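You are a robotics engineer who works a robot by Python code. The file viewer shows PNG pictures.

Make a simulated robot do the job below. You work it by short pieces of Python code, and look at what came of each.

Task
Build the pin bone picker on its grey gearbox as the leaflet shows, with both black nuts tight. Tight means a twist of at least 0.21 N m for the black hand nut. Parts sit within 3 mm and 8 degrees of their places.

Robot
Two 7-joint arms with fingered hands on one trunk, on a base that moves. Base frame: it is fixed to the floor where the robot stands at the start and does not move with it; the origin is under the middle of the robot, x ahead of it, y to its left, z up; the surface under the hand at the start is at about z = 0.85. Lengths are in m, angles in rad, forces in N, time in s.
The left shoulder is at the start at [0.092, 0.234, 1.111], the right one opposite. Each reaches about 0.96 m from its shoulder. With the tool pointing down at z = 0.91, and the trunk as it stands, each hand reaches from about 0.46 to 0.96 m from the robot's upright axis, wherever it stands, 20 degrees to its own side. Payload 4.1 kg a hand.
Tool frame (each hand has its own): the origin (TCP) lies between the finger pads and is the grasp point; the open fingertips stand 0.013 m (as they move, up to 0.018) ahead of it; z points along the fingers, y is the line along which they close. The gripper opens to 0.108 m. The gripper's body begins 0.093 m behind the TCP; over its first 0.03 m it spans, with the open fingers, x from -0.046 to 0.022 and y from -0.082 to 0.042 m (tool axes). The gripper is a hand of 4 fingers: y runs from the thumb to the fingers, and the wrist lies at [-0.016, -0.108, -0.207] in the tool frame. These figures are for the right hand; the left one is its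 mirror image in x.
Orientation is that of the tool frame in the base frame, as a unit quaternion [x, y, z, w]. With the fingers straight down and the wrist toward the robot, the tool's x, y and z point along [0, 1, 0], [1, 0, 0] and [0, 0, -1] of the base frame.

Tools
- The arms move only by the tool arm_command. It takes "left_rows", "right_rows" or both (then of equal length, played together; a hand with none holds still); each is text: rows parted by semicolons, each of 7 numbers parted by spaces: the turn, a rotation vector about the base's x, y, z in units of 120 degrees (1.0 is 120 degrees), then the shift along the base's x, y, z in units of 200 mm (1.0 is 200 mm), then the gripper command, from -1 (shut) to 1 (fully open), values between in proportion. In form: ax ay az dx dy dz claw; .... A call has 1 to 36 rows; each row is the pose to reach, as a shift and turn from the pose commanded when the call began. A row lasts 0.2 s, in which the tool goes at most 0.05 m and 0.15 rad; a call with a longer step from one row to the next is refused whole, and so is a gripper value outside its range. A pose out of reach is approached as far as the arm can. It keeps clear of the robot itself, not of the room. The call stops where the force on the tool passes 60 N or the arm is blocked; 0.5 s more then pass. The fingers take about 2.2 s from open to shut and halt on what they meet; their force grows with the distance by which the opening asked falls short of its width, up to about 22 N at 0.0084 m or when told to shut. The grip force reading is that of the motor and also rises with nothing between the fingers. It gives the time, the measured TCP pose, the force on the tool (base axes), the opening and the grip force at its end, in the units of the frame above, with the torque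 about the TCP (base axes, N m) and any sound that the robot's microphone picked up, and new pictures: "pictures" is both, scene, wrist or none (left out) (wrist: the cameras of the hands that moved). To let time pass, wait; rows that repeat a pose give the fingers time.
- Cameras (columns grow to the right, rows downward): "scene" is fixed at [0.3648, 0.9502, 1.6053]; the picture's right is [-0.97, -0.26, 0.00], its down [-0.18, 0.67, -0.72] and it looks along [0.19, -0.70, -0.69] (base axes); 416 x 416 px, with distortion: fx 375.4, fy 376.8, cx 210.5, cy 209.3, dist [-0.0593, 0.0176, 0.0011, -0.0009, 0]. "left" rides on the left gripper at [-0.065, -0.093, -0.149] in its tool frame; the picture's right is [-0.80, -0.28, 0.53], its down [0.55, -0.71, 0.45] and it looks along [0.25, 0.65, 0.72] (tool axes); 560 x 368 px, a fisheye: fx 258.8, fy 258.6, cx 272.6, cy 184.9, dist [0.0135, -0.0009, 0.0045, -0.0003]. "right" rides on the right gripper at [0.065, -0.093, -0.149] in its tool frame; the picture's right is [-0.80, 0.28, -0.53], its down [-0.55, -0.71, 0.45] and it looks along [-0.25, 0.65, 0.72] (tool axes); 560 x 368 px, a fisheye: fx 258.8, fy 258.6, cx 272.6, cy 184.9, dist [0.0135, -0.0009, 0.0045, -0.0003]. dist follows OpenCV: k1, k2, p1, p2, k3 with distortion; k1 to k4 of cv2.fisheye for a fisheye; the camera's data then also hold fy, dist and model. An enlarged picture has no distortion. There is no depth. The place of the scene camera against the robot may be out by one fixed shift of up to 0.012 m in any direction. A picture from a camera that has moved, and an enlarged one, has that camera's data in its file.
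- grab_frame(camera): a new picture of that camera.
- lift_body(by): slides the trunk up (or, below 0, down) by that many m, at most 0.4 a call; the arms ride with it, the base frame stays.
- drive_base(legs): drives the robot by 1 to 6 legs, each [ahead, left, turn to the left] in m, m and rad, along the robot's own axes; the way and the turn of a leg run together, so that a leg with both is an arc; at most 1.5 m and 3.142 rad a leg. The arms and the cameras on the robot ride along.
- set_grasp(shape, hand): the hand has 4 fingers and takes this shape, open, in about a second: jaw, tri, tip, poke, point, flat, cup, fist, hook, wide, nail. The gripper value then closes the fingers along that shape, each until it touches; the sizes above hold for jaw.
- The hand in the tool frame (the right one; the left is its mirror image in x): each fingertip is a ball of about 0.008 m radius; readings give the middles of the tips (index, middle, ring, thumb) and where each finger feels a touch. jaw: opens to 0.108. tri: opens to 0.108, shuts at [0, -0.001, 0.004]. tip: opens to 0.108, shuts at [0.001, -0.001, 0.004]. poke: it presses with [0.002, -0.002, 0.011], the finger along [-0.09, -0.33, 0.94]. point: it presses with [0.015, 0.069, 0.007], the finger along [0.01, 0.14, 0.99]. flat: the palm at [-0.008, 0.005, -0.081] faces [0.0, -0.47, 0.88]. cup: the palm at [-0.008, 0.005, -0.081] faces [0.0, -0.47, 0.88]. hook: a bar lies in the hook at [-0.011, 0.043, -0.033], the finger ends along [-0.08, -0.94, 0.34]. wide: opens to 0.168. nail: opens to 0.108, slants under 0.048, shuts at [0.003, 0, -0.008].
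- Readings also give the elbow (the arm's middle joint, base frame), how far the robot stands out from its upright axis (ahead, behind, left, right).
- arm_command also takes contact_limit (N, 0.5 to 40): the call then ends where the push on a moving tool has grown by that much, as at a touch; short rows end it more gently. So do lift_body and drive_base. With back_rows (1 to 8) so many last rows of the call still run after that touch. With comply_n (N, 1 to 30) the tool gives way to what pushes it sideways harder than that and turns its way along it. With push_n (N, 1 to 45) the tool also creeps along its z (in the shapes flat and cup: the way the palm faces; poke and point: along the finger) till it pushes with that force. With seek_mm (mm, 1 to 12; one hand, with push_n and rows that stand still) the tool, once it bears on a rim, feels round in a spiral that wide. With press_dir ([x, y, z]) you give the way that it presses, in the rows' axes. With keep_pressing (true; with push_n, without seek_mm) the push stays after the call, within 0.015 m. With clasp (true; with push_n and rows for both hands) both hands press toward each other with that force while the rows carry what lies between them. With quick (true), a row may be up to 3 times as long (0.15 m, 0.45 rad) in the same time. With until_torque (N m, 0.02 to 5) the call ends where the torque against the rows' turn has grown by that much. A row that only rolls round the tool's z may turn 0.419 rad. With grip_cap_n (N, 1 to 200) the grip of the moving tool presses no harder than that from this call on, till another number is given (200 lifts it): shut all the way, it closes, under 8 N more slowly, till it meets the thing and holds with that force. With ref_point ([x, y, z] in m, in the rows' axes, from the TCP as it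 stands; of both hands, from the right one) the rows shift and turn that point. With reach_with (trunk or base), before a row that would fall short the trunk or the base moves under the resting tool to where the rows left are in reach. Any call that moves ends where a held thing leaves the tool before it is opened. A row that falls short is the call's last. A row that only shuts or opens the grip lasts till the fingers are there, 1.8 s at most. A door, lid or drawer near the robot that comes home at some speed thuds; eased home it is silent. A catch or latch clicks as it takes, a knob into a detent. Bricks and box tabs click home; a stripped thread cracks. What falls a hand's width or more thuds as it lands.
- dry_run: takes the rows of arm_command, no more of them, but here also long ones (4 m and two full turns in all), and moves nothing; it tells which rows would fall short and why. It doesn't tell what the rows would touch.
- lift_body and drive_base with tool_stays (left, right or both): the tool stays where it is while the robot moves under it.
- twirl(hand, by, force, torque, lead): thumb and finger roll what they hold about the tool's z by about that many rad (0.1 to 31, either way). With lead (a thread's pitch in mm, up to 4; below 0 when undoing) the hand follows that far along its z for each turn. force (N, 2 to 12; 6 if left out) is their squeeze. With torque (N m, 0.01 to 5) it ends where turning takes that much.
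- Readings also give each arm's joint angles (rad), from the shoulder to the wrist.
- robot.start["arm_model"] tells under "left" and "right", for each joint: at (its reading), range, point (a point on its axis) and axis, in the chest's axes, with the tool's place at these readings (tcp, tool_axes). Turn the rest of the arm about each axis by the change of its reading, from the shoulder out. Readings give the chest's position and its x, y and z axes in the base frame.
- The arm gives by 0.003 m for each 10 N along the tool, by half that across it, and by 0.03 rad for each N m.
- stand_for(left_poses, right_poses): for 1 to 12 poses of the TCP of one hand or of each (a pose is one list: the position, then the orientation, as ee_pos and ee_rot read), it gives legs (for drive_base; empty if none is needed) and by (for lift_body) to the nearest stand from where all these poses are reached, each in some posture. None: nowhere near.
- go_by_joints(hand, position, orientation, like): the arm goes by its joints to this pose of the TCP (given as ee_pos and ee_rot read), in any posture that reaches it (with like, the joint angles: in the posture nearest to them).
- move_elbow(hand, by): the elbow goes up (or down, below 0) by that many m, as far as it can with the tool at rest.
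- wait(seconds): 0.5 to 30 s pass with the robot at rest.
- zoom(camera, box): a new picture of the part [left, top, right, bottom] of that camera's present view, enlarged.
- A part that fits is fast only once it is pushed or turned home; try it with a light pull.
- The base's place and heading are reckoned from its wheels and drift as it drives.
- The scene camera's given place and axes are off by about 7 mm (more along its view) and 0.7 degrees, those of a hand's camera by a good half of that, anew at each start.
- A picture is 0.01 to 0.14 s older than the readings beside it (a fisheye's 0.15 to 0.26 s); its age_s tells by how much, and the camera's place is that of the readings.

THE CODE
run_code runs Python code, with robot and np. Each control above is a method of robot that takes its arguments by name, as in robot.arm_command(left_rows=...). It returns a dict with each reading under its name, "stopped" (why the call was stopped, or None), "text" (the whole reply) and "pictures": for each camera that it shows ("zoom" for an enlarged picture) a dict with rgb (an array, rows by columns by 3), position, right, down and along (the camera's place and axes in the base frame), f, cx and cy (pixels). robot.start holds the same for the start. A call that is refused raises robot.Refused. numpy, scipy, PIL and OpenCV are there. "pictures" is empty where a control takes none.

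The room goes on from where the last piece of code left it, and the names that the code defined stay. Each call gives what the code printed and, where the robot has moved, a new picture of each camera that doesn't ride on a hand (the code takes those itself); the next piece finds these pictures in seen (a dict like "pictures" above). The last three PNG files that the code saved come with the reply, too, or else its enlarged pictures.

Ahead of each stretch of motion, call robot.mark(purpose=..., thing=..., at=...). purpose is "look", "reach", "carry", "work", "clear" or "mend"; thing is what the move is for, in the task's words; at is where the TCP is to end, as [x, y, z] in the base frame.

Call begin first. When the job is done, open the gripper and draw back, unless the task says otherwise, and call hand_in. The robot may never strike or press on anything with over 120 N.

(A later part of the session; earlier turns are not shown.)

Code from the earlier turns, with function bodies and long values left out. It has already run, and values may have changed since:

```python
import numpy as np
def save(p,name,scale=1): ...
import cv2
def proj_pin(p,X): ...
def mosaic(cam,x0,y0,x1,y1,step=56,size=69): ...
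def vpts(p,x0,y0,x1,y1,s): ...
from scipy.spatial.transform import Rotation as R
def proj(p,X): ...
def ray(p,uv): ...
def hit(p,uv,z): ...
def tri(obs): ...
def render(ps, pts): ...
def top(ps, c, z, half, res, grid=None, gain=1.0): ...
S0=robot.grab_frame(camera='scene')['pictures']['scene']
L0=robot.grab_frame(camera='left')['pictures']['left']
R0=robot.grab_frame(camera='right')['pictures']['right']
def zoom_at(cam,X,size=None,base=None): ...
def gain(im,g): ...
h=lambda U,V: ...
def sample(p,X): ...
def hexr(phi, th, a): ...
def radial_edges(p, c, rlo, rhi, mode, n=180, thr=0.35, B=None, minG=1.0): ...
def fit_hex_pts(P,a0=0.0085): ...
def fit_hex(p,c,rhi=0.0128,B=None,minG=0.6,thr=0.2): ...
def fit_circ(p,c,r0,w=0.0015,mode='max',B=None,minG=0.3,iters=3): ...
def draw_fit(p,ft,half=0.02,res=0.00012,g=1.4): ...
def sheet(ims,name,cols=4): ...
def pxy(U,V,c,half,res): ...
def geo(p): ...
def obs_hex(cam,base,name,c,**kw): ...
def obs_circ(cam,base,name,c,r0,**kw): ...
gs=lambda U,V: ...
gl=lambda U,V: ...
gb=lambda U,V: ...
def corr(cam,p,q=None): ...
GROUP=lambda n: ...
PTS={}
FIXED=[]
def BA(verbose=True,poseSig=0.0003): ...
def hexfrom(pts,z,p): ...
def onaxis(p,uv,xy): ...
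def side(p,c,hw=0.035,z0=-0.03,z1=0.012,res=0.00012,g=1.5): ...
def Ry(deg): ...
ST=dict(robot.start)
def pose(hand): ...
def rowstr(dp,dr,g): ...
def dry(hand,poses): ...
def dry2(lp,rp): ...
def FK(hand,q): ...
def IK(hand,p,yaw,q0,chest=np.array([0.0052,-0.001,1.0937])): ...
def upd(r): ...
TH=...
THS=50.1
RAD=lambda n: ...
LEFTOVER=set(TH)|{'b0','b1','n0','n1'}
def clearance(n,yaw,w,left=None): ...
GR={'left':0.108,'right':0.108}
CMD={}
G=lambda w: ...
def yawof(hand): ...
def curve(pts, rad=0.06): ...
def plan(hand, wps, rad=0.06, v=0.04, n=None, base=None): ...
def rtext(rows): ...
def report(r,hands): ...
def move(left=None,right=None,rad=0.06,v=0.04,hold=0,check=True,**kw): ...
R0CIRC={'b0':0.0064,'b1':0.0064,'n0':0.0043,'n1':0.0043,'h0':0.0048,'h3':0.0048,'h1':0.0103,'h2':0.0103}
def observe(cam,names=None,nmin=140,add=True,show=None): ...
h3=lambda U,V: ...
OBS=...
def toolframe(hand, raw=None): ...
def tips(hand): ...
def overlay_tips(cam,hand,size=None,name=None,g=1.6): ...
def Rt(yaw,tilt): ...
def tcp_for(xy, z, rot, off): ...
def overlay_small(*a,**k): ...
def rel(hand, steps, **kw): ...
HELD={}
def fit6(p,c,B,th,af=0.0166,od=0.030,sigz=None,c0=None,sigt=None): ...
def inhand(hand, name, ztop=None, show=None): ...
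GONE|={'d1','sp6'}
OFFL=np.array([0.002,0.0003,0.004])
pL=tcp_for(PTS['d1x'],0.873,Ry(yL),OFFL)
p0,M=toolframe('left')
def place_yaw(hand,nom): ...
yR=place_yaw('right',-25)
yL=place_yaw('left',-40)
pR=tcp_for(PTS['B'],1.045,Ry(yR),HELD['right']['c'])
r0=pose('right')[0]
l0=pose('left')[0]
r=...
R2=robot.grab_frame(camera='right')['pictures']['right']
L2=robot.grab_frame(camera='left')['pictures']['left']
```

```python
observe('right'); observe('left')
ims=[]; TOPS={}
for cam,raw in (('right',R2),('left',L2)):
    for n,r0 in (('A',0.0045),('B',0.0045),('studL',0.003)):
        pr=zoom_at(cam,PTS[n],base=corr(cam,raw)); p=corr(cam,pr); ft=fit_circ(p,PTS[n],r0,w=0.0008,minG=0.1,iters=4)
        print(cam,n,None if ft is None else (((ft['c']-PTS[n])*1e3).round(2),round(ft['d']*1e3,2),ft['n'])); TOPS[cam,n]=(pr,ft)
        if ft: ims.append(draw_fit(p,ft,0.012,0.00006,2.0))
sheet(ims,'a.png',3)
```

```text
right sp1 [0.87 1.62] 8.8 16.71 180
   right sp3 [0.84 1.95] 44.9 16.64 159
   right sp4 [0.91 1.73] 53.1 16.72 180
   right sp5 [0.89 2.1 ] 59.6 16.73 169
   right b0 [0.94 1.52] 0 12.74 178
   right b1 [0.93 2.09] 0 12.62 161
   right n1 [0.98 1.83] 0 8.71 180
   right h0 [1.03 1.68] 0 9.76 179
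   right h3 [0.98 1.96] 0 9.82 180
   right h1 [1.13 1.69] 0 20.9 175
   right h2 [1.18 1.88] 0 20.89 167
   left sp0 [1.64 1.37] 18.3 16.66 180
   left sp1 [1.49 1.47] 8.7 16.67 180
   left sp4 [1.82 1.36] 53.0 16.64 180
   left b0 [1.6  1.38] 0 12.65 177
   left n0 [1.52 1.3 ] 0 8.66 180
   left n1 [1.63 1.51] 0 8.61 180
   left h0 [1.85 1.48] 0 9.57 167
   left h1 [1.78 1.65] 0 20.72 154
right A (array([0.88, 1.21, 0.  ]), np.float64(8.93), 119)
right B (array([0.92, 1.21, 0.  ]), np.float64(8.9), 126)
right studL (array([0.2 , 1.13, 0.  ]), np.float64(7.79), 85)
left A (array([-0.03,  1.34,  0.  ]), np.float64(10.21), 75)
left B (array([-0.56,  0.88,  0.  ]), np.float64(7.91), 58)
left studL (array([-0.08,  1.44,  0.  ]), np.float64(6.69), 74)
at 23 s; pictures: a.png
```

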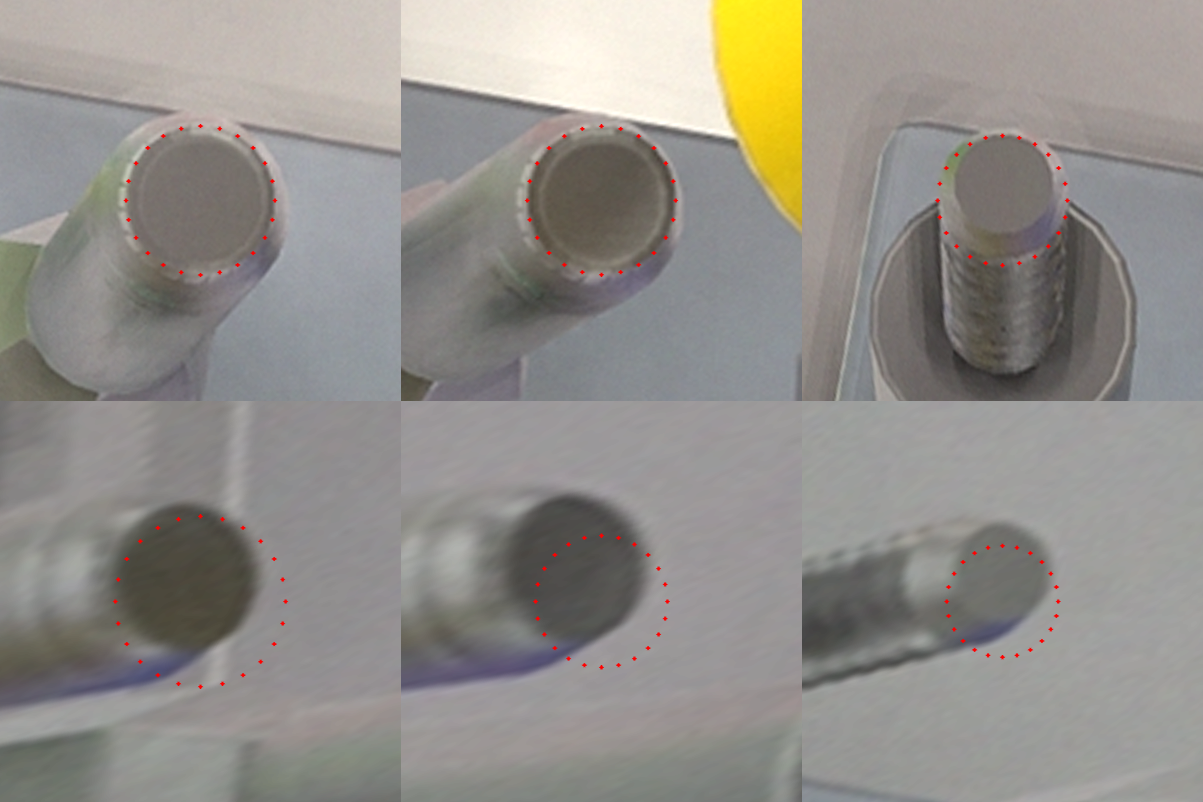

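```python
for n in ('A','B'): OBS.append(('right',geo(TOPS['right',n][0]),n,TOPS['right',n][1]['uv']))
def manual(cam,n,U,V,half=0.012,res=0.00006):
    pr,ft=TOPS[cam,n]; X=ft['c']+[half-V*res,half-U*res,0]; OBS.append((cam,geo(pr),n,proj(corr(cam,pr),X),0.0003))
manual('right','studL',1003-802,184); manual('left','A',186,578-401); manual('left','B',575-401,568-401); manual('left','studL',1003-802,572-401)
BA(poseSig=0.001)
for n in ('A','B','studL','FL','BL','sp5','d2','h0','h3'): print(n,PTS[n])
for n in ('A','B'):
    p=corr('right',TOPS['right',n][0]); print(n,hit(p,TOPS['right',n][1]['uv'],PTS[n][2]))
p,ft=inhand('right','sp6')
print(ST['robot x, y, heading'],ST['chest position'],ST['chest axes'])
```

```text
left [ 1.41 -0.86  2.25 -2.4  -0.11 -6.04] +- [0.79 0.8  0.92 1.34 1.31 1.36]
right [-2.37 -1.44 -7.68  2.86 12.3   0.51] +- [0.84 0.81 0.91 1.25 1.22 1.34]
scene [ 9.65  7.02  5.06 -2.73  7.97  9.19] +- [1.91 1.53 1.83 1.14 1.48 1.29]
rms mm 0.07795474017321924 worst [('scene', 'studL', np.float64(0.19)), ('scene', 'b1', np.float64(0.19)), ('scene', 'B', np.float64(0.18)), ('scene', 'sp1', np.float64(0.16)), ('scene', 'b0', np.float64(0.15))] {'b': np.float64(0.8751), 'd': np.float64(0.8678), 'h': np.float64(0.8609), 'n': np.float64(0.8721), 'sp': np.float64(0.8671)}
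view dev 1.088763135653826 0.7077150476436027
A [ 0.4969 -0.2297  0.9981]
B [ 0.489  -0.2737  0.9981]
studL [ 0.5071 -0.1732  1.0029]
FL [ 0.4629 -0.1472  0.8918]
BL [ 0.558  -0.1639  0.8907]
sp5 [ 0.8466 -0.0236  0.8671]
d2 [0.5334 0.4386 0.8678]
h0 [ 0.7427 -0.2305  0.8609]
h3 [ 0.7365 -0.3902  0.8609]
A [ 0.4975 -0.2291  0.9981]
B [ 0.4895 -0.2732  0.9981]
 inhand sp6 plane fit [ 1.96 -0.11  0.07] rel angle 15.0 af 16.42 139 | free fit [1.78 0.24 0.57] tilt [-0.7 -2.3] ang 15.5 261 bias -0.05
[0.0008, 0.0002, -0.002] [0.0045, -0.0017, 1.091] [[1.0, -0.0001, -0.0037], [0.0001, 1.0, 0.0003], [0.0037, -0.0003, 1.0]]
at 23 s; pictures: 308_zoom.png
```

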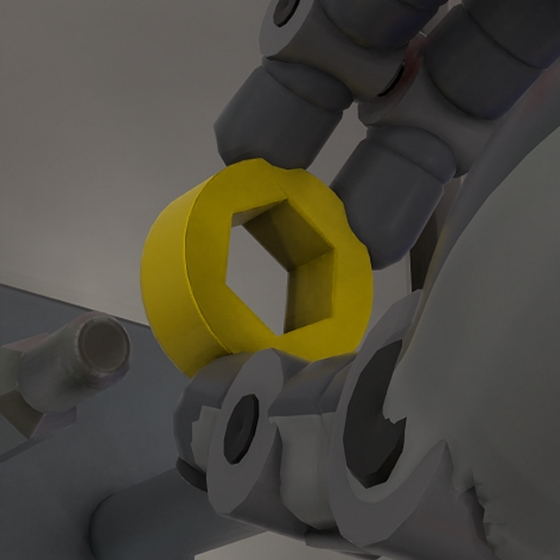

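```python
Bxy=np.array([0.4895,-0.2732]); yR=place_yaw('right',-25)-0.2
pR=tcp_for(Bxy,0.996,Ry(yR),HELD['right']['c'])
r=move(right=[(np.r_[pR[:2],1.025],yR,None),(pR,yR,None)],rad=0.01,v=0.008,contact_limit=4)
p,ft=inhand('right','sp6'); p0,M=toolframe('right')
fs=fit_circ(p,np.r_[Bxy,PTS['B'][2]],0.0045,w=0.001,minG=0.1,iters=4); print(fs,'tip - hole mm',(fs['c']-ft['c'])*1e3)
sheet([draw_fit(p,ft,0.02,0.00006,1.8),draw_fit(p,fs,0.02,0.00006,1.8)],'a.png',2)
```

```text
["right joints allow a turn about the tool's z of: [5.061, -1.047]"]
right t 25.4 pos [0.4887, -0.2737, 0.9943] yaw -24.9 tilt [0.25 0.03] F [0.3, -1.9, 0.1] M [0.0, 0.0, 0.01] w 0.0231 gf 8.3
   err mm [-0.1  1.3 -1.7] rows 9
 inhand sp6 plane fit [1.85 0.95 0.08] rel angle 15.2 af 16.99 167 | free fit [ 2.34  0.27 -0.96] tilt [-1.1  0.2] ang 15.4 281 bias -0.09
{'c': array([ 0.4884, -0.274 ,  0.9981]), 'd': np.float64(0.008938266728174894), 'n': 156, 'uv': array([309.2933, 265.662 ])} tip - hole mm [-1.9308 -1.5796  3.8738]
at 25 s; pictures: scene, a.png
```

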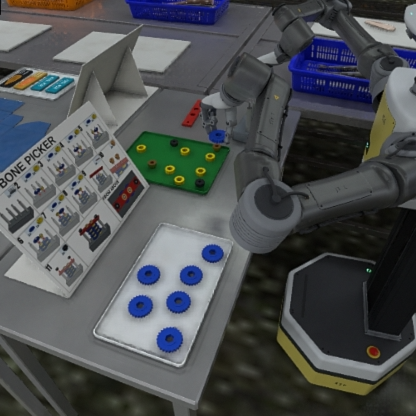

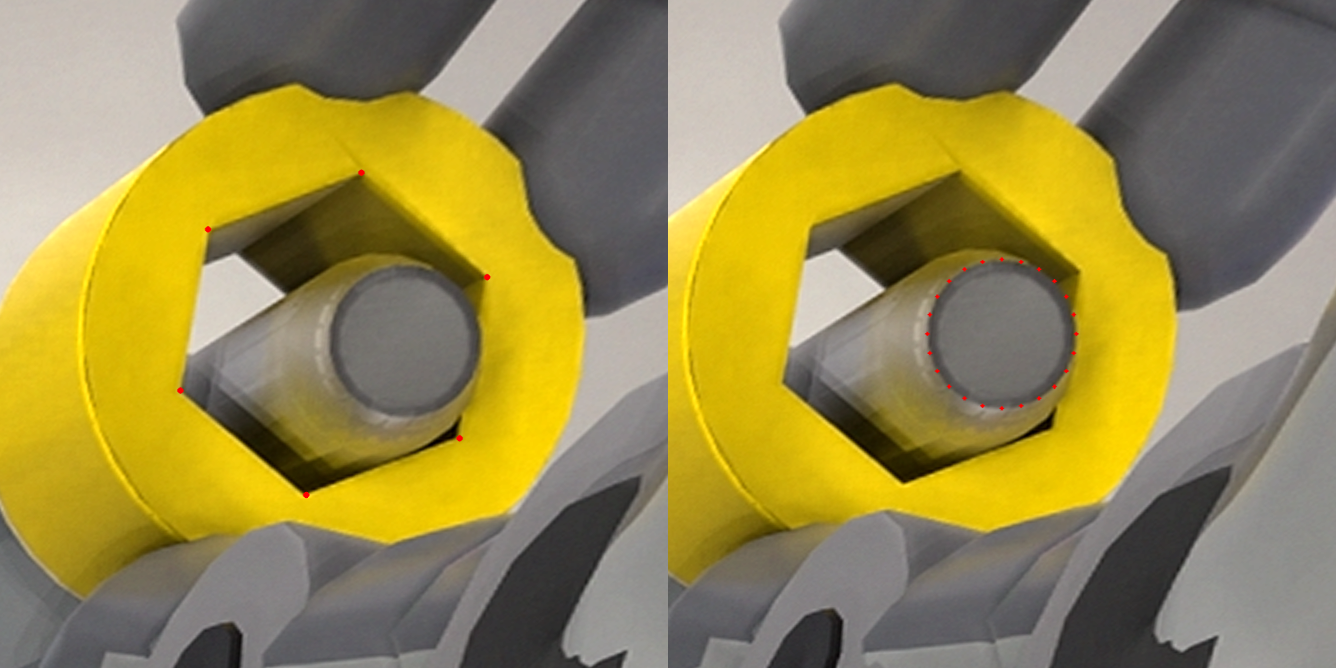

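```python
p0=pose('right')[0]; tgt=np.array([p0[0]-0.0017,p0[1]-0.0017,0.921])
r=move(right=[(np.r_[tgt[:2],0.990],yawof('right'),None),(tgt,yawof('right'),None)],rad=0.002,v=0.005,contact_limit=6)
print(r.get('right_touch'))
sheet([overlay_small('right','right',170)],'a.png',2)
```

```text
["right joints allow a turn about the tool's z of: [5.061, -1.047]"]
right t 29.4 pos [0.4874, -0.2751, 0.9216] yaw -25.1 tilt [-0.19 -0.12] F [1.2, -1.9, 0.4] M [-0.01, 0.01, -0.02] w 0.0241 gf 8.0
   err mm [0.4 0.3 0.6] rows 17
[[0.0071, 0.0155, 0.0044], [-0.0061, 0.0127, 0.0043], None, [-0.0001, -0.0143, 0.0036]]
at 29 s; pictures: scene, a.png
```

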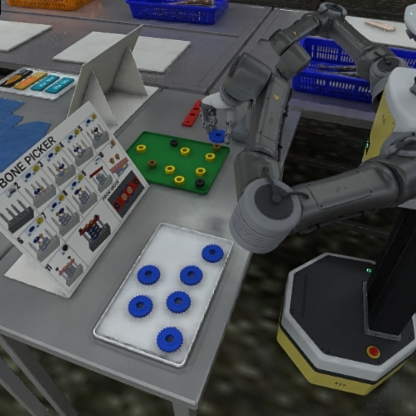

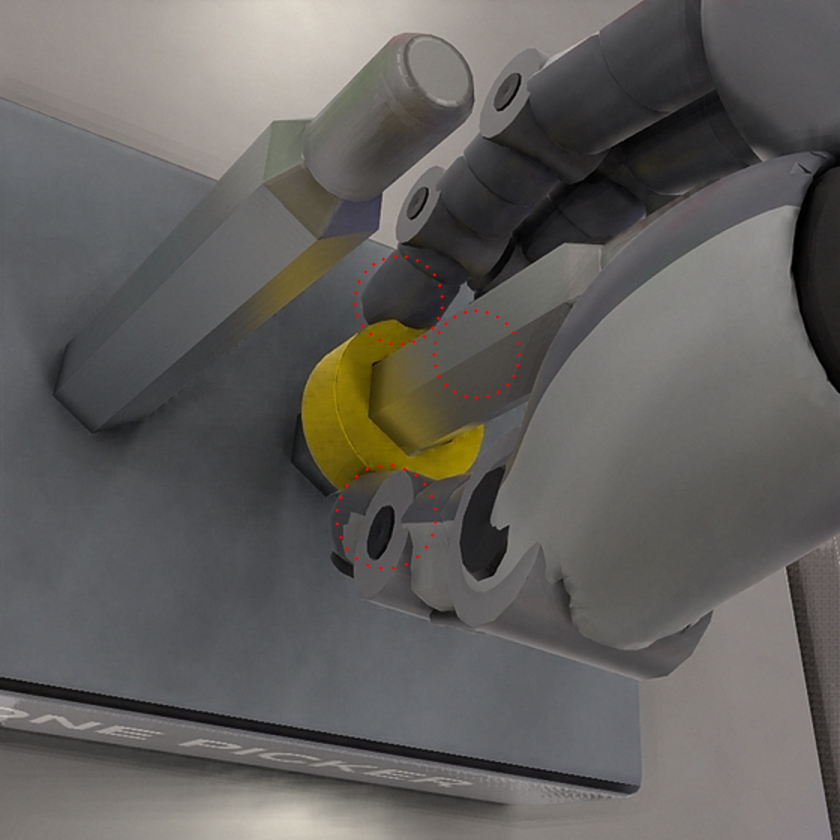

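```python
def move(left=None,right=None,rad=0.06,v=0.04,hold=0,check=True,pre=None,**kw):
    # pre: {hand:[openings]} rows in place first
    W={k:w for k,w in (('left',left),('right',right)) if w}; pre=pre or {}
    g0=dict(GR); npre=max([len(x) for x in pre.values()]+[0])
    for k,x in pre.items(): GR[k]=x[-1]
    n=max(plan(k,w,rad,v)[1] for k,w in W.items()); args={}; last={}
    for k,w in W.items():
        rows=plan(k,w,rad,v,n)[0]; rows+=[rows[-1]]*hold
        pw=pre.get(k,[]); pw=pw+[pw[-1] if pw else g0[k]]*(npre-len(pw))
        rows=[(np.zeros(3),np.zeros(3),x) for x in pw]+rows
        args[k+'_rows']=rtext(rows); last[k]=rows[-1][2]
    GR.update(g0)
    if check:
        t=robot.dry_run(**args)['text']
        if 'short' in t: print('DRY:',t); raise RuntimeError('dry run falls short')
    r=upd(robot.arm_command(**args,**kw)); GR.update(last)
    for k,w in W.items(): CMD[k]=np.array(w[-1][0],float)
    report(r,W)
    for k,w in W.items(): print('   err mm',((pose(k)[0]-CMD[k])*1e3).round(1),'rows',n)
    return r
_rep=report
def report(r,hands):
    r=dict(r); r['text']='\n'.join(l for l in r['text'].split('\n') if 'joints allow' not in l); _rep(r,hands)
u=(PTS['B']-PTS['studL'])[:2]; u/=np.linalg.norm(u); PTS['studR']=np.r_[PTS['studL'][:2]+0.1598*u,PTS['studL'][2]]; print(PTS['studR'],np.degrees(np.arctan2(u[1],u[0]))+90)
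PARK=np.array([0.70,-0.50,1.06]); r0=pose('right')[0]
robot.mark(purpose='clear',thing='yellow spacer',at=[float(r0[0]),float(r0[1]),1.04])
r=move(right=[(np.r_[r0[:2],1.035],yawof('right'),None)],pre={'right':[0.040]},v=0.03)
yL=place_yaw('left',-40); pL=tcp_for(PTS['A'],1.03,Ry(yL),HELD['left']['c'])
robot.mark(purpose='carry',thing='blue disc',at=[float(pL[0]),float(pL[1]),0.921])
r=move(right=[(PARK,-22,None)],left=[(pL+[0.01,0.05,0.008],yL,None),(pL,yL,None)],rad=0.03)
print(r['left_joint angles'],r['right_joint angles'])
p,ft=inhand('left','d1')
L3=robot.grab_frame(camera='left')['pictures']['left']; save(L3,'a.png',2)
```

```text
[ 0.4788 -0.3305  1.0029] -10.20170796789506
right t 32.4 pos [0.4867, -0.2753, 1.0357] yaw -24.9 tilt [0.19 0.12] F [0.2, 0.3, -0.4] M [0.0, 0.03, 0.01] w 0.0395 gf 0.0
   err mm [-0.7 -0.2  0.7] rows 6
left t 35.2 pos [0.4986, -0.2294, 1.0304] yaw -40.0 tilt [-0.05  0.1 ] F [-0.2, -0.8, -1.1] M [0.03, 0.0, 0.01] w 0.0489 gf 5.7
right t 35.2 pos [0.6998, -0.4996, 1.0603] yaw -21.9 tilt [-0.06  0.09] F [-0.1, -0.1, 0.3] M [-0.03, 0.02, 0.0] w 0.0395 gf 0.0
   err mm [2.6 1.3 0.4] rows 11
   err mm [-0.2  0.4  0.3] rows 11
[1.7, 0.3, -1.121, 1.913, 1.117, -1.471, 1.269] [1.372, 1.424, -0.986, 1.267, -1.808, 1.332, -2.59]
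 inhand d1 plane fit [ 0.62  1.48 -1.2 ] rel angle 29.3 af 16.47 179 | free fit [1.78 3.05 1.25] tilt [-0.4 -0.8] ang 29.4 341 bias -0.07
at 35 s; pictures: scene, a.png
```

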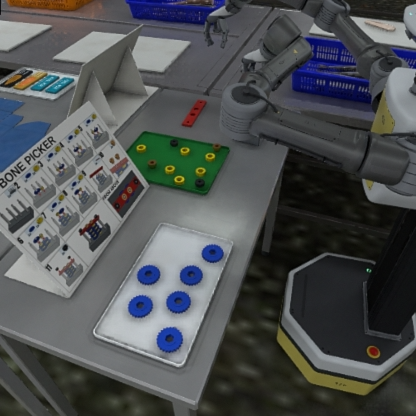

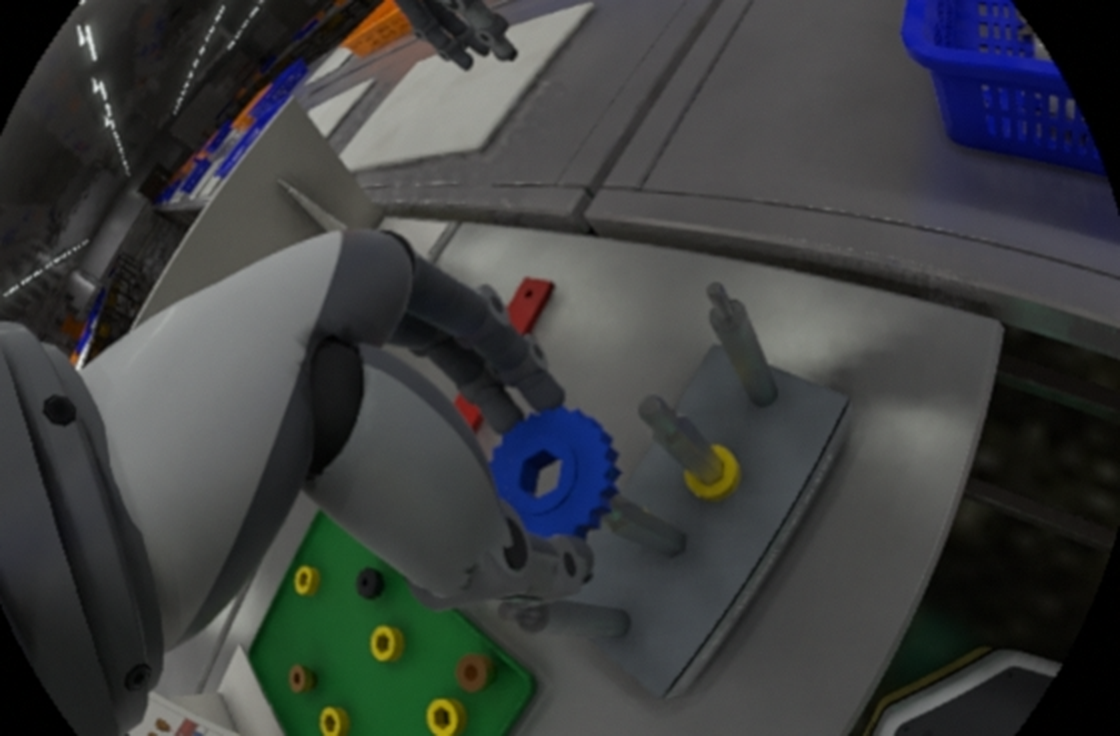

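```python
def mount(cam,raw,st):
    p=np.array(st[cam+'_ee_pos']); M=R.from_quat(st[cam+'_ee_rot']).as_matrix()
    return M.T@(raw['position']-p), M.T@np.stack([raw['right'],raw['down'],raw['along']],1)
for cam,raw,st in (('left',L0,robot.start),('left',L3,ST),('right',R0,robot.start),('right',robot.grab_frame(camera='right')['pictures']['right'],ST)):
    t,Mm=mount(cam,raw,st); print(cam,t*1e3,Mm.T.ravel())
print([ (o[0],o[1]['position']) for o in OBS[-3:]], L3['position'],robot.grab_frame(camera='left')['pictures']['left']['position'])
ims=[]
for n,r0 in (('B',0.0045),('studR',0.003),('studL',0.003)):
    pr=zoom_at('left',PTS[n],base=corr('left',L3)); p=corr('left',pr); ft=fit_circ(p,PTS[n],r0,w=0.0012,minG=0.1,iters=4)
    print(n,((ft['c']-PTS[n])*1e3).round(2),round(ft['d']*1e3,2),ft['n']); TOPS['left',n]=(pr,ft); ims.append(draw_fit(p,ft,0.012,0.00006,2.0))
observe('left',add=False)
sheet(ims,'a.png',3)
```

```text
left [ -64.9  -92.2 -148.4] [-0.798  -0.2844  0.5314  0.5491 -0.7062  0.4468  0.2481  0.6484  0.7198]
left [ -65.3572  -91.5384 -148.6895] [-0.7964 -0.2849  0.5334  0.551  -0.7056  0.4457  0.2493  0.6489  0.7189]
right [  65.511   -93.711  -149.0751] [-0.7973  0.2825 -0.5333 -0.5492 -0.706   0.4472 -0.2501  0.6494  0.7181]
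right [  65.8426  -91.7841 -149.3746] [-0.7976  0.2836 -0.5323 -0.5496 -0.7055  0.4476 -0.2486  0.6495  0.7185]
[('left', array([0.4344, 0.0999, 1.19  ])), ('left', array([0.4344, 0.0999, 1.19  ])), ('left', array([0.4344, 0.0999, 1.19  ]))] [ 0.3866 -0.2208  1.1792] [ 0.3866 -0.2208  1.1792]
B [ 0.89 -0.63  0.  ] 8.9 120
studR [ 0.87 -0.34  0.  ] 5.94 147
studL [ 1.2  -0.48  0.  ] 5.94 158
   left sp4 [ 1.43 -0.05] 53.1 16.63 171
   left sp5 [ 1.6  -0.04] 0.2 16.58 155
   left b0 [ 1.21 -0.15] 0 12.68 178
   left b1 [1.68 0.17] 0 12.51 166
   left n1 [ 1.36 -0.18] 0 8.54 179
   left h3 [ 1.   -0.33] 0 9.65 157
at 35 s; pictures: a.png
```

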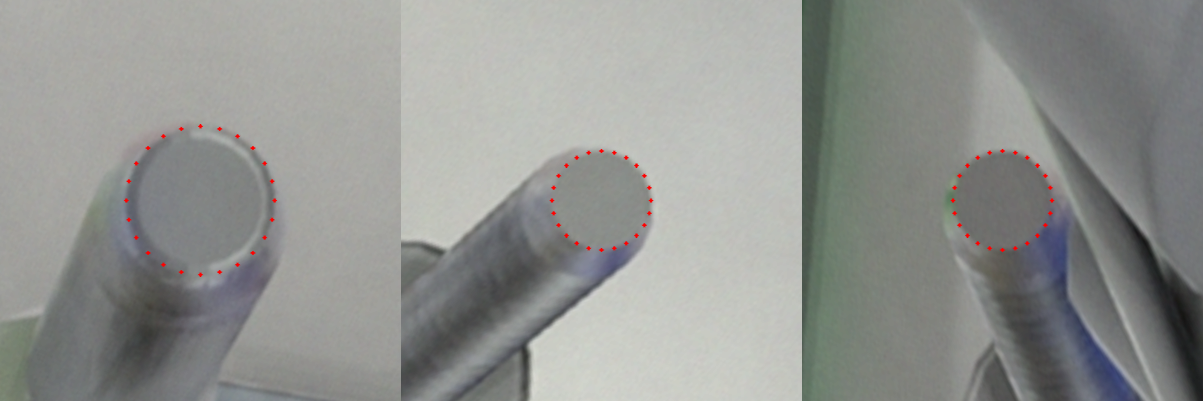

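```python
for n in ('B','studR','studL'): OBS.append(('left',geo(TOPS['left',n][0]),n,TOPS['left',n][1]['uv']))
observe('left')
FIXED.append(('studR',np.array([0.4788,-0.3305,1.0029]),np.array([0.01,0.01,0.0003])))
BA(poseSig=0.0007)
for n in ('studL','A','B','studR'): print(n,PTS[n])
print([np.linalg.norm(PTS[a][:2]-PTS[b][:2]) for a,b in (('studL','A'),('A','B'),('B','studR'))])
def _orth(M): U,_,V=np.linalg.svd(M); return U@V
MOUNT={'left':(np.array([-0.065,-0.0927,-0.1489]),_orth(np.array([[-0.7975,-0.2835,0.5325],[0.5497,-0.7058,0.4468],[0.249,0.649,0.7188]]).T)),
       'right':(np.array([0.065,-0.0927,-0.1489]),_orth(np.array([[-0.7975,0.2835,-0.5325],[-0.5497,-0.7058,0.4468],[-0.249,0.649,0.7188]]).T))}
def camtool(hand,raw):
    t,Mm=MOUNT[hand]; M=_orth(np.stack([raw['right'],raw['down'],raw['along']],1))@Mm.T
    return raw['position']-M@t,M
def inhand(hand,name,zt=None,quiet=False):
    raw=robot.grab_frame(camera=hand)['pictures'][hand]; p0,M=camtool(hand,raw); yaw=np.degrees(np.arctan2(M[1,1],M[0,1]))
    ct0=np.array([0.001*(1 if hand=='left' else 1.5),0.001,zt]) if zt is not None else HELD[hand]['c']
    c=p0+M@ct0
    p=corr(hand,zoom_at(hand,c,base=corr(hand,raw)))
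    ft=fit_hex(p,c,thr=0.5 if name[0]=='s' else 0.3); f6=fit6(p,ft['c'],np.eye(3),ft['th'])
    ct=M.T@(ft['c']-p0); c6=M.T@(f6['c']-p0); n6=f6['B'][:,2]
    print(' inhand',name,'plane',(ct*1e3).round(2),'ang %.1f'%((ft['th']-yaw)%60),'af %.2f'%(ft['af']*1e3),ft['n'],'| free',(c6*1e3).round(2),'tilt',np.degrees(n6[:2]).round(1),'ang %.1f'%((f6['th']-yaw)%60),f6['n'],'bias %.2f'%f6['bias'])
    HELD[hand]=dict(name=name,c=ct,ang=(ft['th']-yaw)%60,c6=c6,n6=M.T@n6,ang6=(f6['th']-yaw)%60,world=ft['c'],world6=f6['c'],th=ft['th'],n=ft['n'],nn=f6['n'],p0=p0,M=M,yaw=yaw)
    return p,ft
RT={'A':0.00445,'B':0.00445,'studL':0.00297,'studR':0.00297}
def localize(cam,names=('A','B','studL','studR'),extra=('b0','n1','h0','h3','sp4','sp1'),guess=np.zeros(3)):
    raw=robot.grab_frame(camera=cam)['pictures'][cam]; base=corr(cam,raw); ob=[]; H,W,_=raw['rgb'].shape
    for n in list(names)+list(extra):
        if n in GONE: continue
        c=PTS[n]+guess; u,v=proj(base,c)
        if not(10<u<W-10 and 10<v<H-10): continue
        p=corr(cam,zoom_at(cam,c,base=base))
        try:
            if n in TH: ft=fit_hex(p,c,thr=0.6); ok=ft['n']>150 and abs(ft['af']-0.0166)<0.0004
            else:
                r0=RT.get(n,R0CIRC.get(n)); ft=fit_circ(p,c,r0,w=0.0015,minG=0.1,iters=4); ok=ft['n']>(100 if n in RT else 140) and abs(ft['d']-2*r0)<0.0004
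        except Exception: ok=False
        if ok and np.linalg.norm(ft['c']-c)<0.004: ob.append((n,p['position'],ray(p,ft['uv']),ft))
    if not ob: print('  no features'); return None
    A=np.diag([0,0,(0.0001/0.0007)**2]); b=np.zeros(3)
    for n,c,d,_ in ob:
        w=1 if n in RT else 0.15
        Mx=(np.eye(3)-np.outer(d,d))*w; A=A+Mx; b=b+Mx@(c-PTS[n])
    dt=np.linalg.solve(A,b)
    print('  localize',(dt*1e3).round(2),[(n,round(1e3*np.linalg.norm(np.cross(PTS[n]+dt-c,d)),2)) for n,c,d,_ in ob])
    return dt
p,ft=inhand('left','d1'); dt=localize('left'); print('shift',(PTS['A']+dt-HELD['left']['world'])*1e3,(PTS['A']+dt-HELD['left']['world6'])*1e3)
```

```text
left sp4 [ 1.44 -0.05] 53.0 16.62 170
   left sp5 [ 1.63 -0.06] 59.9 16.56 155
   left b0 [ 1.21 -0.15] 0 12.68 180
   left b1 [1.68 0.18] 0 12.49 165
   left n1 [ 1.36 -0.19] 0 8.52 179
   left h3 [ 1.02 -0.34] 0 9.66 163
left [ 1.62 -0.74  2.09 -2.16 -0.29 -6.76] +- [0.61 0.59 0.74 1.02 1.02 1.03]
right [-2.23 -1.57 -7.9   3.14 12.12  0.05] +- [0.66 0.63 0.78 1.07 1.04 1.07]
scene [10.44  6.82  5.56 -2.64  7.34  8.96] +- [1.57 1.38 1.56 1.08 1.25 1.03]
rms mm 0.07626746092051422 worst [('scene', 'B', np.float64(0.2)), ('scene', 'b1', np.float64(0.18)), ('scene', 'sp1', np.float64(0.17)), ('scene', 'studL', np.float64(0.17)), ('left', 'h3', np.float64(0.16))] {'b': np.float64(0.8754), 'd': np.float64(0.8679), 'h': np.float64(0.8611), 'n': np.float64(0.8724), 'sp': np.float64(0.8674)}
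view dev 0.8849382316026493 0.7437947541159421
studL [ 0.5072 -0.1734  1.003 ]
A [ 0.4971 -0.2298  0.9981]
B [ 0.4892 -0.274   0.9981]
studR [ 0.479  -0.3305  1.0029]
[np.float64(0.05734397334165644), np.float64(0.0448480428016726), np.float64(0.05746851424467923)]
 inhand d1 plane [ 0.77  0.22 -1.19] ang 29.3 af 16.46 167 | free [1.91 1.74 1.16] tilt [-0.5 -0.8] ang 29.5 334 bias -0.07
  localize [ 0.47 -0.37  0.12] [('B', np.float64(0.09)), ('studL', np.float64(0.08)), ('b0', np.float64(0.06)), ('n1', np.float64(0.14)), ('h3', np.float64(0.15)), ('sp4', np.float64(0.11))]
shift [ -2.3489  -0.3172 -33.1565] [ -4.2459  -0.218  -30.8011]
at 35 s; pictures: 361_zoom.png, 362_zoom.png, 363_zoom.png
```

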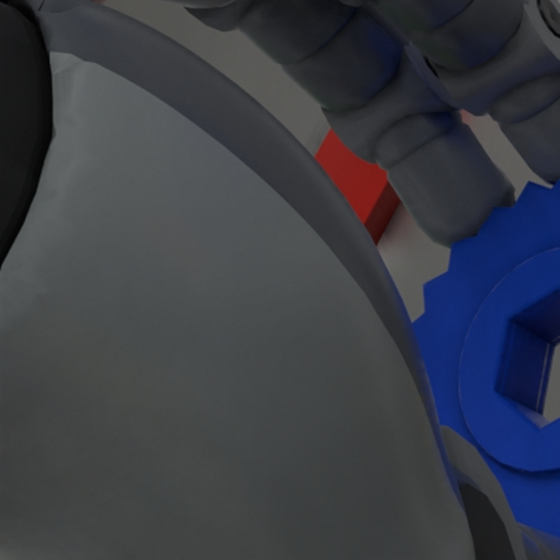

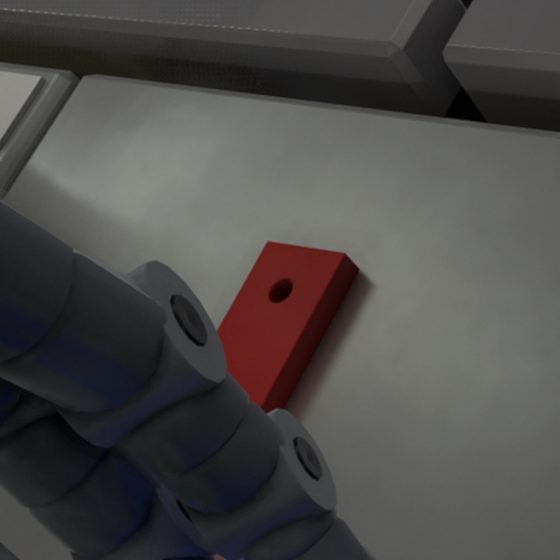

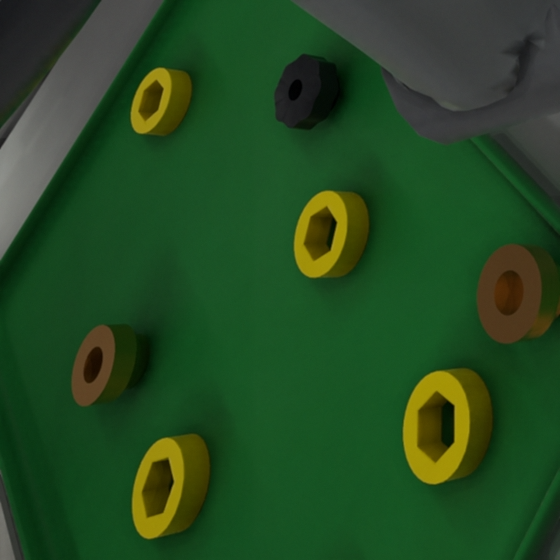

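```python
def drop(hand,dxy,dyaw,dz,n_corr=2,step=0.005,about=None,**kw):
    # sideways correction and turn in the first rows, then straight down
    n=max(int(np.ceil(abs(dz)/step)),n_corr+1); st=[]
    for k in range(1,n+1):
        f=min(1,k/n_corr); st.append(([dxy[0]*f,dxy[1]*f,dz*k/n],[0,0,np.radians(dyaw)*f],None))
    return rel(hand,st,**kw)
dy=(THS-HELD['left']['th']+30)%60-30; print(dy)
r=drop('left',(-0.0034,-0.0003),dy,0.9945-1.0304,contact_limit=4)
HELD['left']['c']=HELD['left']['c']+np.array([0.0007,0.001,0.0015])
def tipcheck(hand,shaft):
    p,ft=inhand(hand,HELD[hand]['name']); fs=fit_circ(p,PTS[shaft],0.00445,w=0.0015,minG=0.1,iters=4)
    print('  tip',round(fs['d']*1e3,2),fs['n'],'tip - hole mm',((fs['c']-ft['c'])*1e3).round(2),'free',((fs['c']-HELD[hand]['world6'])*1e3).round(2))
    return p,ft,fs
p,ft,fs=tipcheck('left','A'); dt=localize('left'); print('shift',(PTS['A']+dt-HELD['left']['world'])*1e3)
sheet([draw_fit(p,ft,0.02,0.00006,1.8),draw_fit(p,fs,0.02,0.00006,1.8)],'a.png',2)
```

```text
0.9010244591234979
left t 37.2 pos [0.4946, -0.2315, 0.9935] yaw -39.3 tilt [0.01 0.26] F [-0.5, -0.3, -0.4] M [-0.01, -0.02, -0.03] w 0.0489 gf 5.2
 inhand d1 plane [1.49 1.17 0.31] ang 29.2 af 16.64 167 | free [1.87 1.68 1.06] tilt [-0.2 -0.7] ang 29.7 347 bias -0.06
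  tip 9.37 120 tip - hole mm [-0.43  0.37  4.76] free [-1.06  0.4   5.52]
  localize [-0.26  0.34 -0.83] [('b0', np.float64(0.08)), ('n1', np.float64(0.07)), ('h3', np.float64(0.14)), ('sp4', np.float64(0.12)), ('sp1', np.float64(0.07))]
shift [0.922  0.2274 3.9296]
at 37 s; pictures: scene, a.png
```

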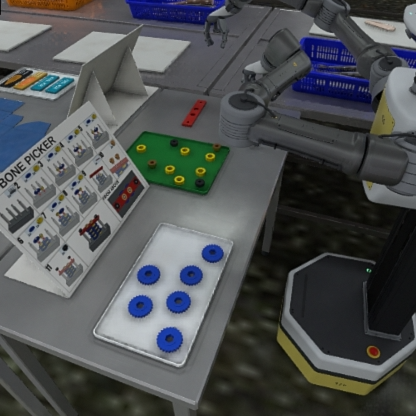

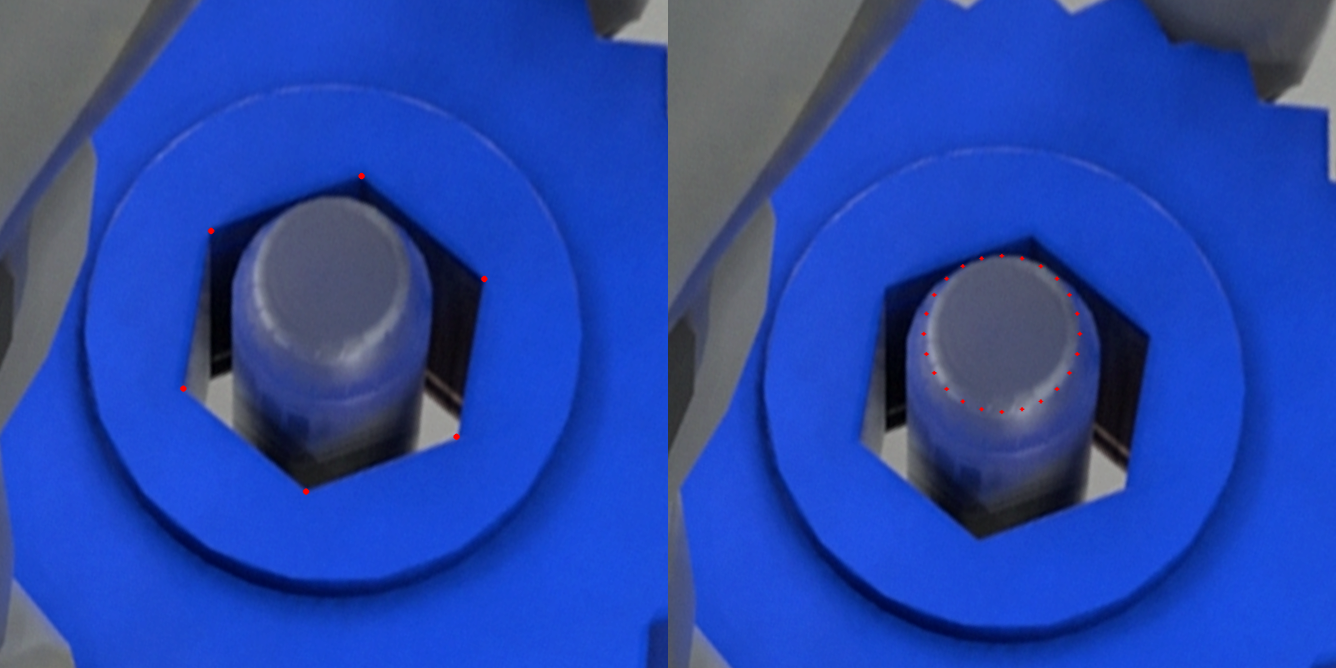

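```python
r=drop('left',(0.0002,0.0003),0.3,0.921-0.9937,contact_limit=6)
print(r.get('left_touch'))
sheet([overlay_small('left','left',170)],'a.png',2)
```

```text
left t 40.7 pos [0.4927, -0.2312, 0.9206] yaw -38.8 tilt [0.   0.26] F [-0.5, -0.8, 0.0] M [0.02, -0.04, 0.0] w 0.0499 gf 7.4
[[-0.0083, 0.0275, 0.0046], [0.0077, 0.0281, 0.0045], None, [0.0031, -0.0256, 0.0026]]
at 41 s; pictures: scene, a.png
```

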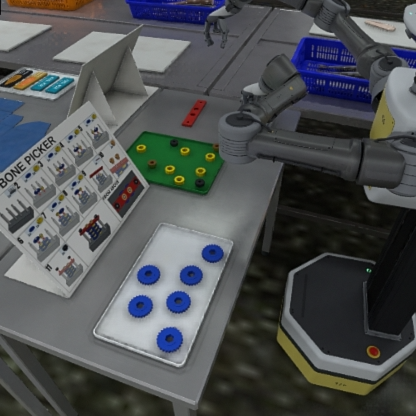

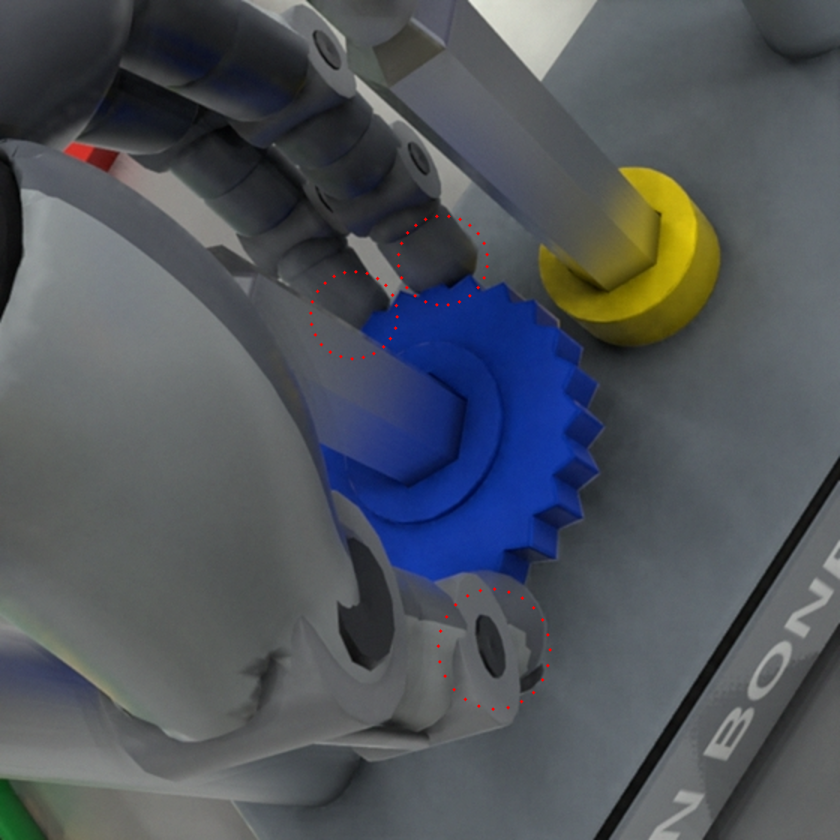

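```python
EST={k:[pose(k)[0].copy(),pose(k)[1]] for k in ('left','right')}
EST['right'][0]=PARK.copy()
def est_update(hand,dp,dr,stopped=False,push=False):
    pm,rm=pose(hand); p=EST[hand][0]+dp; rr=R.from_rotvec(dr)*EST[hand][1]
    if stopped: p=pm.copy(); rr=rm
    else:
        if push: p[2]=pm[2]-0.0006
        e=pm-p; p=p+np.clip(e,-0.002,0.002)*0.35
        rr=R.from_rotvec((rm*rr.inv()).as_rotvec()*0.3)*rr
    EST[hand]=[p,rr]
def rel(hand,steps,**kw):
    rows=[]; g=GR[hand]
    for dp,dr,w in steps:
        if w is not None: g=w
        rows.append((np.array(dp,float),np.zeros(3) if dr is None else np.array(dr,float),g))
    r=upd(robot.arm_command(**{hand+'_rows':rtext(rows)},**kw)); GR[hand]=g; report(r,[hand])
    est_update(hand,rows[-1][0],rows[-1][1],bool(r['stopped']),'push_n' in kw); return r
def move(left=None,right=None,rad=0.06,v=0.04,hold=0,check=True,pre=None,**kw):
    W={k:w for k,w in (('left',left),('right',right)) if w}; pre=pre or {}
    g0=dict(GR); npre=max([len(x) for x in pre.values()]+[0])
    for k,x in pre.items(): GR[k]=x[-1]
    n=max(plan(k,w,rad,v,base=EST[k])[1] for k,w in W.items()); args={}; last={}
    for k,w in W.items():
        rows=plan(k,w,rad,v,n,base=EST[k])[0]; rows+=[rows[-1]]*hold
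        pw=pre.get(k,[]); pw=pw+[pw[-1] if pw else g0[k]]*(npre-len(pw))
        rows=[(np.zeros(3),np.zeros(3),x) for x in pw]+rows
        args[k+'_rows']=rtext(rows); last[k]=rows[-1]
    GR.update(g0)
    if check:
        t=robot.dry_run(**args)['text']
        if 'short' in t: print('DRY:',t); raise RuntimeError('dry run falls short')
    r=upd(robot.arm_command(**args,**kw)); report(r,W)
    for k,w in W.items():
        GR[k]=last[k][2]; est_update(k,last[k][0],last[k][1],bool(r['stopped']))
        print('   err mm',((pose(k)[0]-np.array(w[-1][0]))*1e3).round(1),'rows',n)
    return r
OPEN={'s':0.039,'d':0.064}; SHUT={'s':0.0195,'d':0.046}
OFFT={('left','s'):np.array([0.0005,0.001,0.]),('left','d'):np.array([0.002,0.0005,0.]),('right','s'):np.array([0.0,0.001,0.])}
NAME={'s':'yellow spacer','d':'blue disc'}
def fl(v): return [round(float(x),4) for x in v]
def reach(hand,n,yaw,release,via=(),other=None,zup=1.035,**kw):
    k=n[0]; p=tcp_for(PTS[n],0.874,Ry(yaw),OFFT[hand,k]); p0=EST[hand][0]; y0=yawof(hand)
    robot.mark(purpose='reach',thing=NAME[k],at=fl(np.r_[p[:2],0.867]))
    w=[(np.r_[p0[:2],zup+0.012],y0,None)]+list(via)+[(np.r_[p[:2],0.935],yaw,OPEN[k]),(p,yaw,None)]
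    rad=[0.022]+[0.06]*len(via)+[0.03]
    args={hand:w}; args.update(other or {})
    r=move(**args,rad=rad,pre={hand:[release]},**kw)
    return look_part(hand,n)
def look_part(hand,n):
    raw=robot.grab_frame(camera=hand)['pictures'][hand]; p0,M=camtool(hand,raw); pt=0.5*(p0[2]+EST[hand][0][2])
    c=PTS[n]+[0,0,p0[2]-pt]; p=corr(hand,zoom_at(hand,c,base=corr(hand,raw))); ft=fit_hex(p,c,thr=0.5 if n[0]=='s' else 0.3)
    ct=M.T@(ft['c']-p0); print('  part in tool',(ct*1e3).round(1),'th %.1f'%ft['th'],'af %.2f'%(ft['af']*1e3),ft['n'])
    e=ct-OFFT[hand,n[0]]; e[2]=0
    return (M@e)[:2],ft
def grasp(hand,n,dxy):
    k=n[0]; d=np.r_[dxy,0]; o,s=OPEN[k],SHUT[k]; dz=0.8685-EST[hand][0][2]; D=d+[0,0,dz]
    r=rel(hand,[(d+[0,0,dz*0.6],None,None),(D,None,None),(D,None,None),(D,None,s+0.009),(D,None,s+0.004),(D,None,s),(D,None,s)],push_n=2.5,grip_cap_n=200)
    print('  touch',r.get(hand+'_touch'))
    raw=robot.grab_frame(camera=hand)['pictures'][hand]; p0,M=camtool(hand,raw); zt=0.5*(p0[2]+pose(hand)[0][2])-PTS[n][2]
    GONE.add(n); LEFTOVER.discard(n)
    return inhand(hand,n,zt=zt)
yaw=-40+TH['sp1']-THS+60; print(yaw)
dxy,ft=reach('left','sp1',yaw,0.062,via=[(np.array([0.565,-0.11,1.035]),-32,0.048)])
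print(dxy)
ps_=corr('scene',zoom_at('scene',(0.495,-0.255,0.93),base=corr('scene',S0)))
sheet([overlay_small('left','left',150),cv2.resize(gain(ps_['rgb'],1.6),(840,840))],'a.png',2)
```

```text
-21.5
left t 45.0 pos [0.6059, -0.0344, 0.8743] yaw -21.8 tilt [ 0.06 -0.09] F [-0.4, 0.6, 0.4] M [-0.01, 0.0, -0.01] w 0.0387 gf 0.1
   err mm [ 0.8 -1.1  0.3] rows 14
  part in tool [ 0.3 -1.4  6.9] th 8.8 af 16.52 162
[-0.0023  0.0007]
at 45 s; pictures: scene, a.png
```

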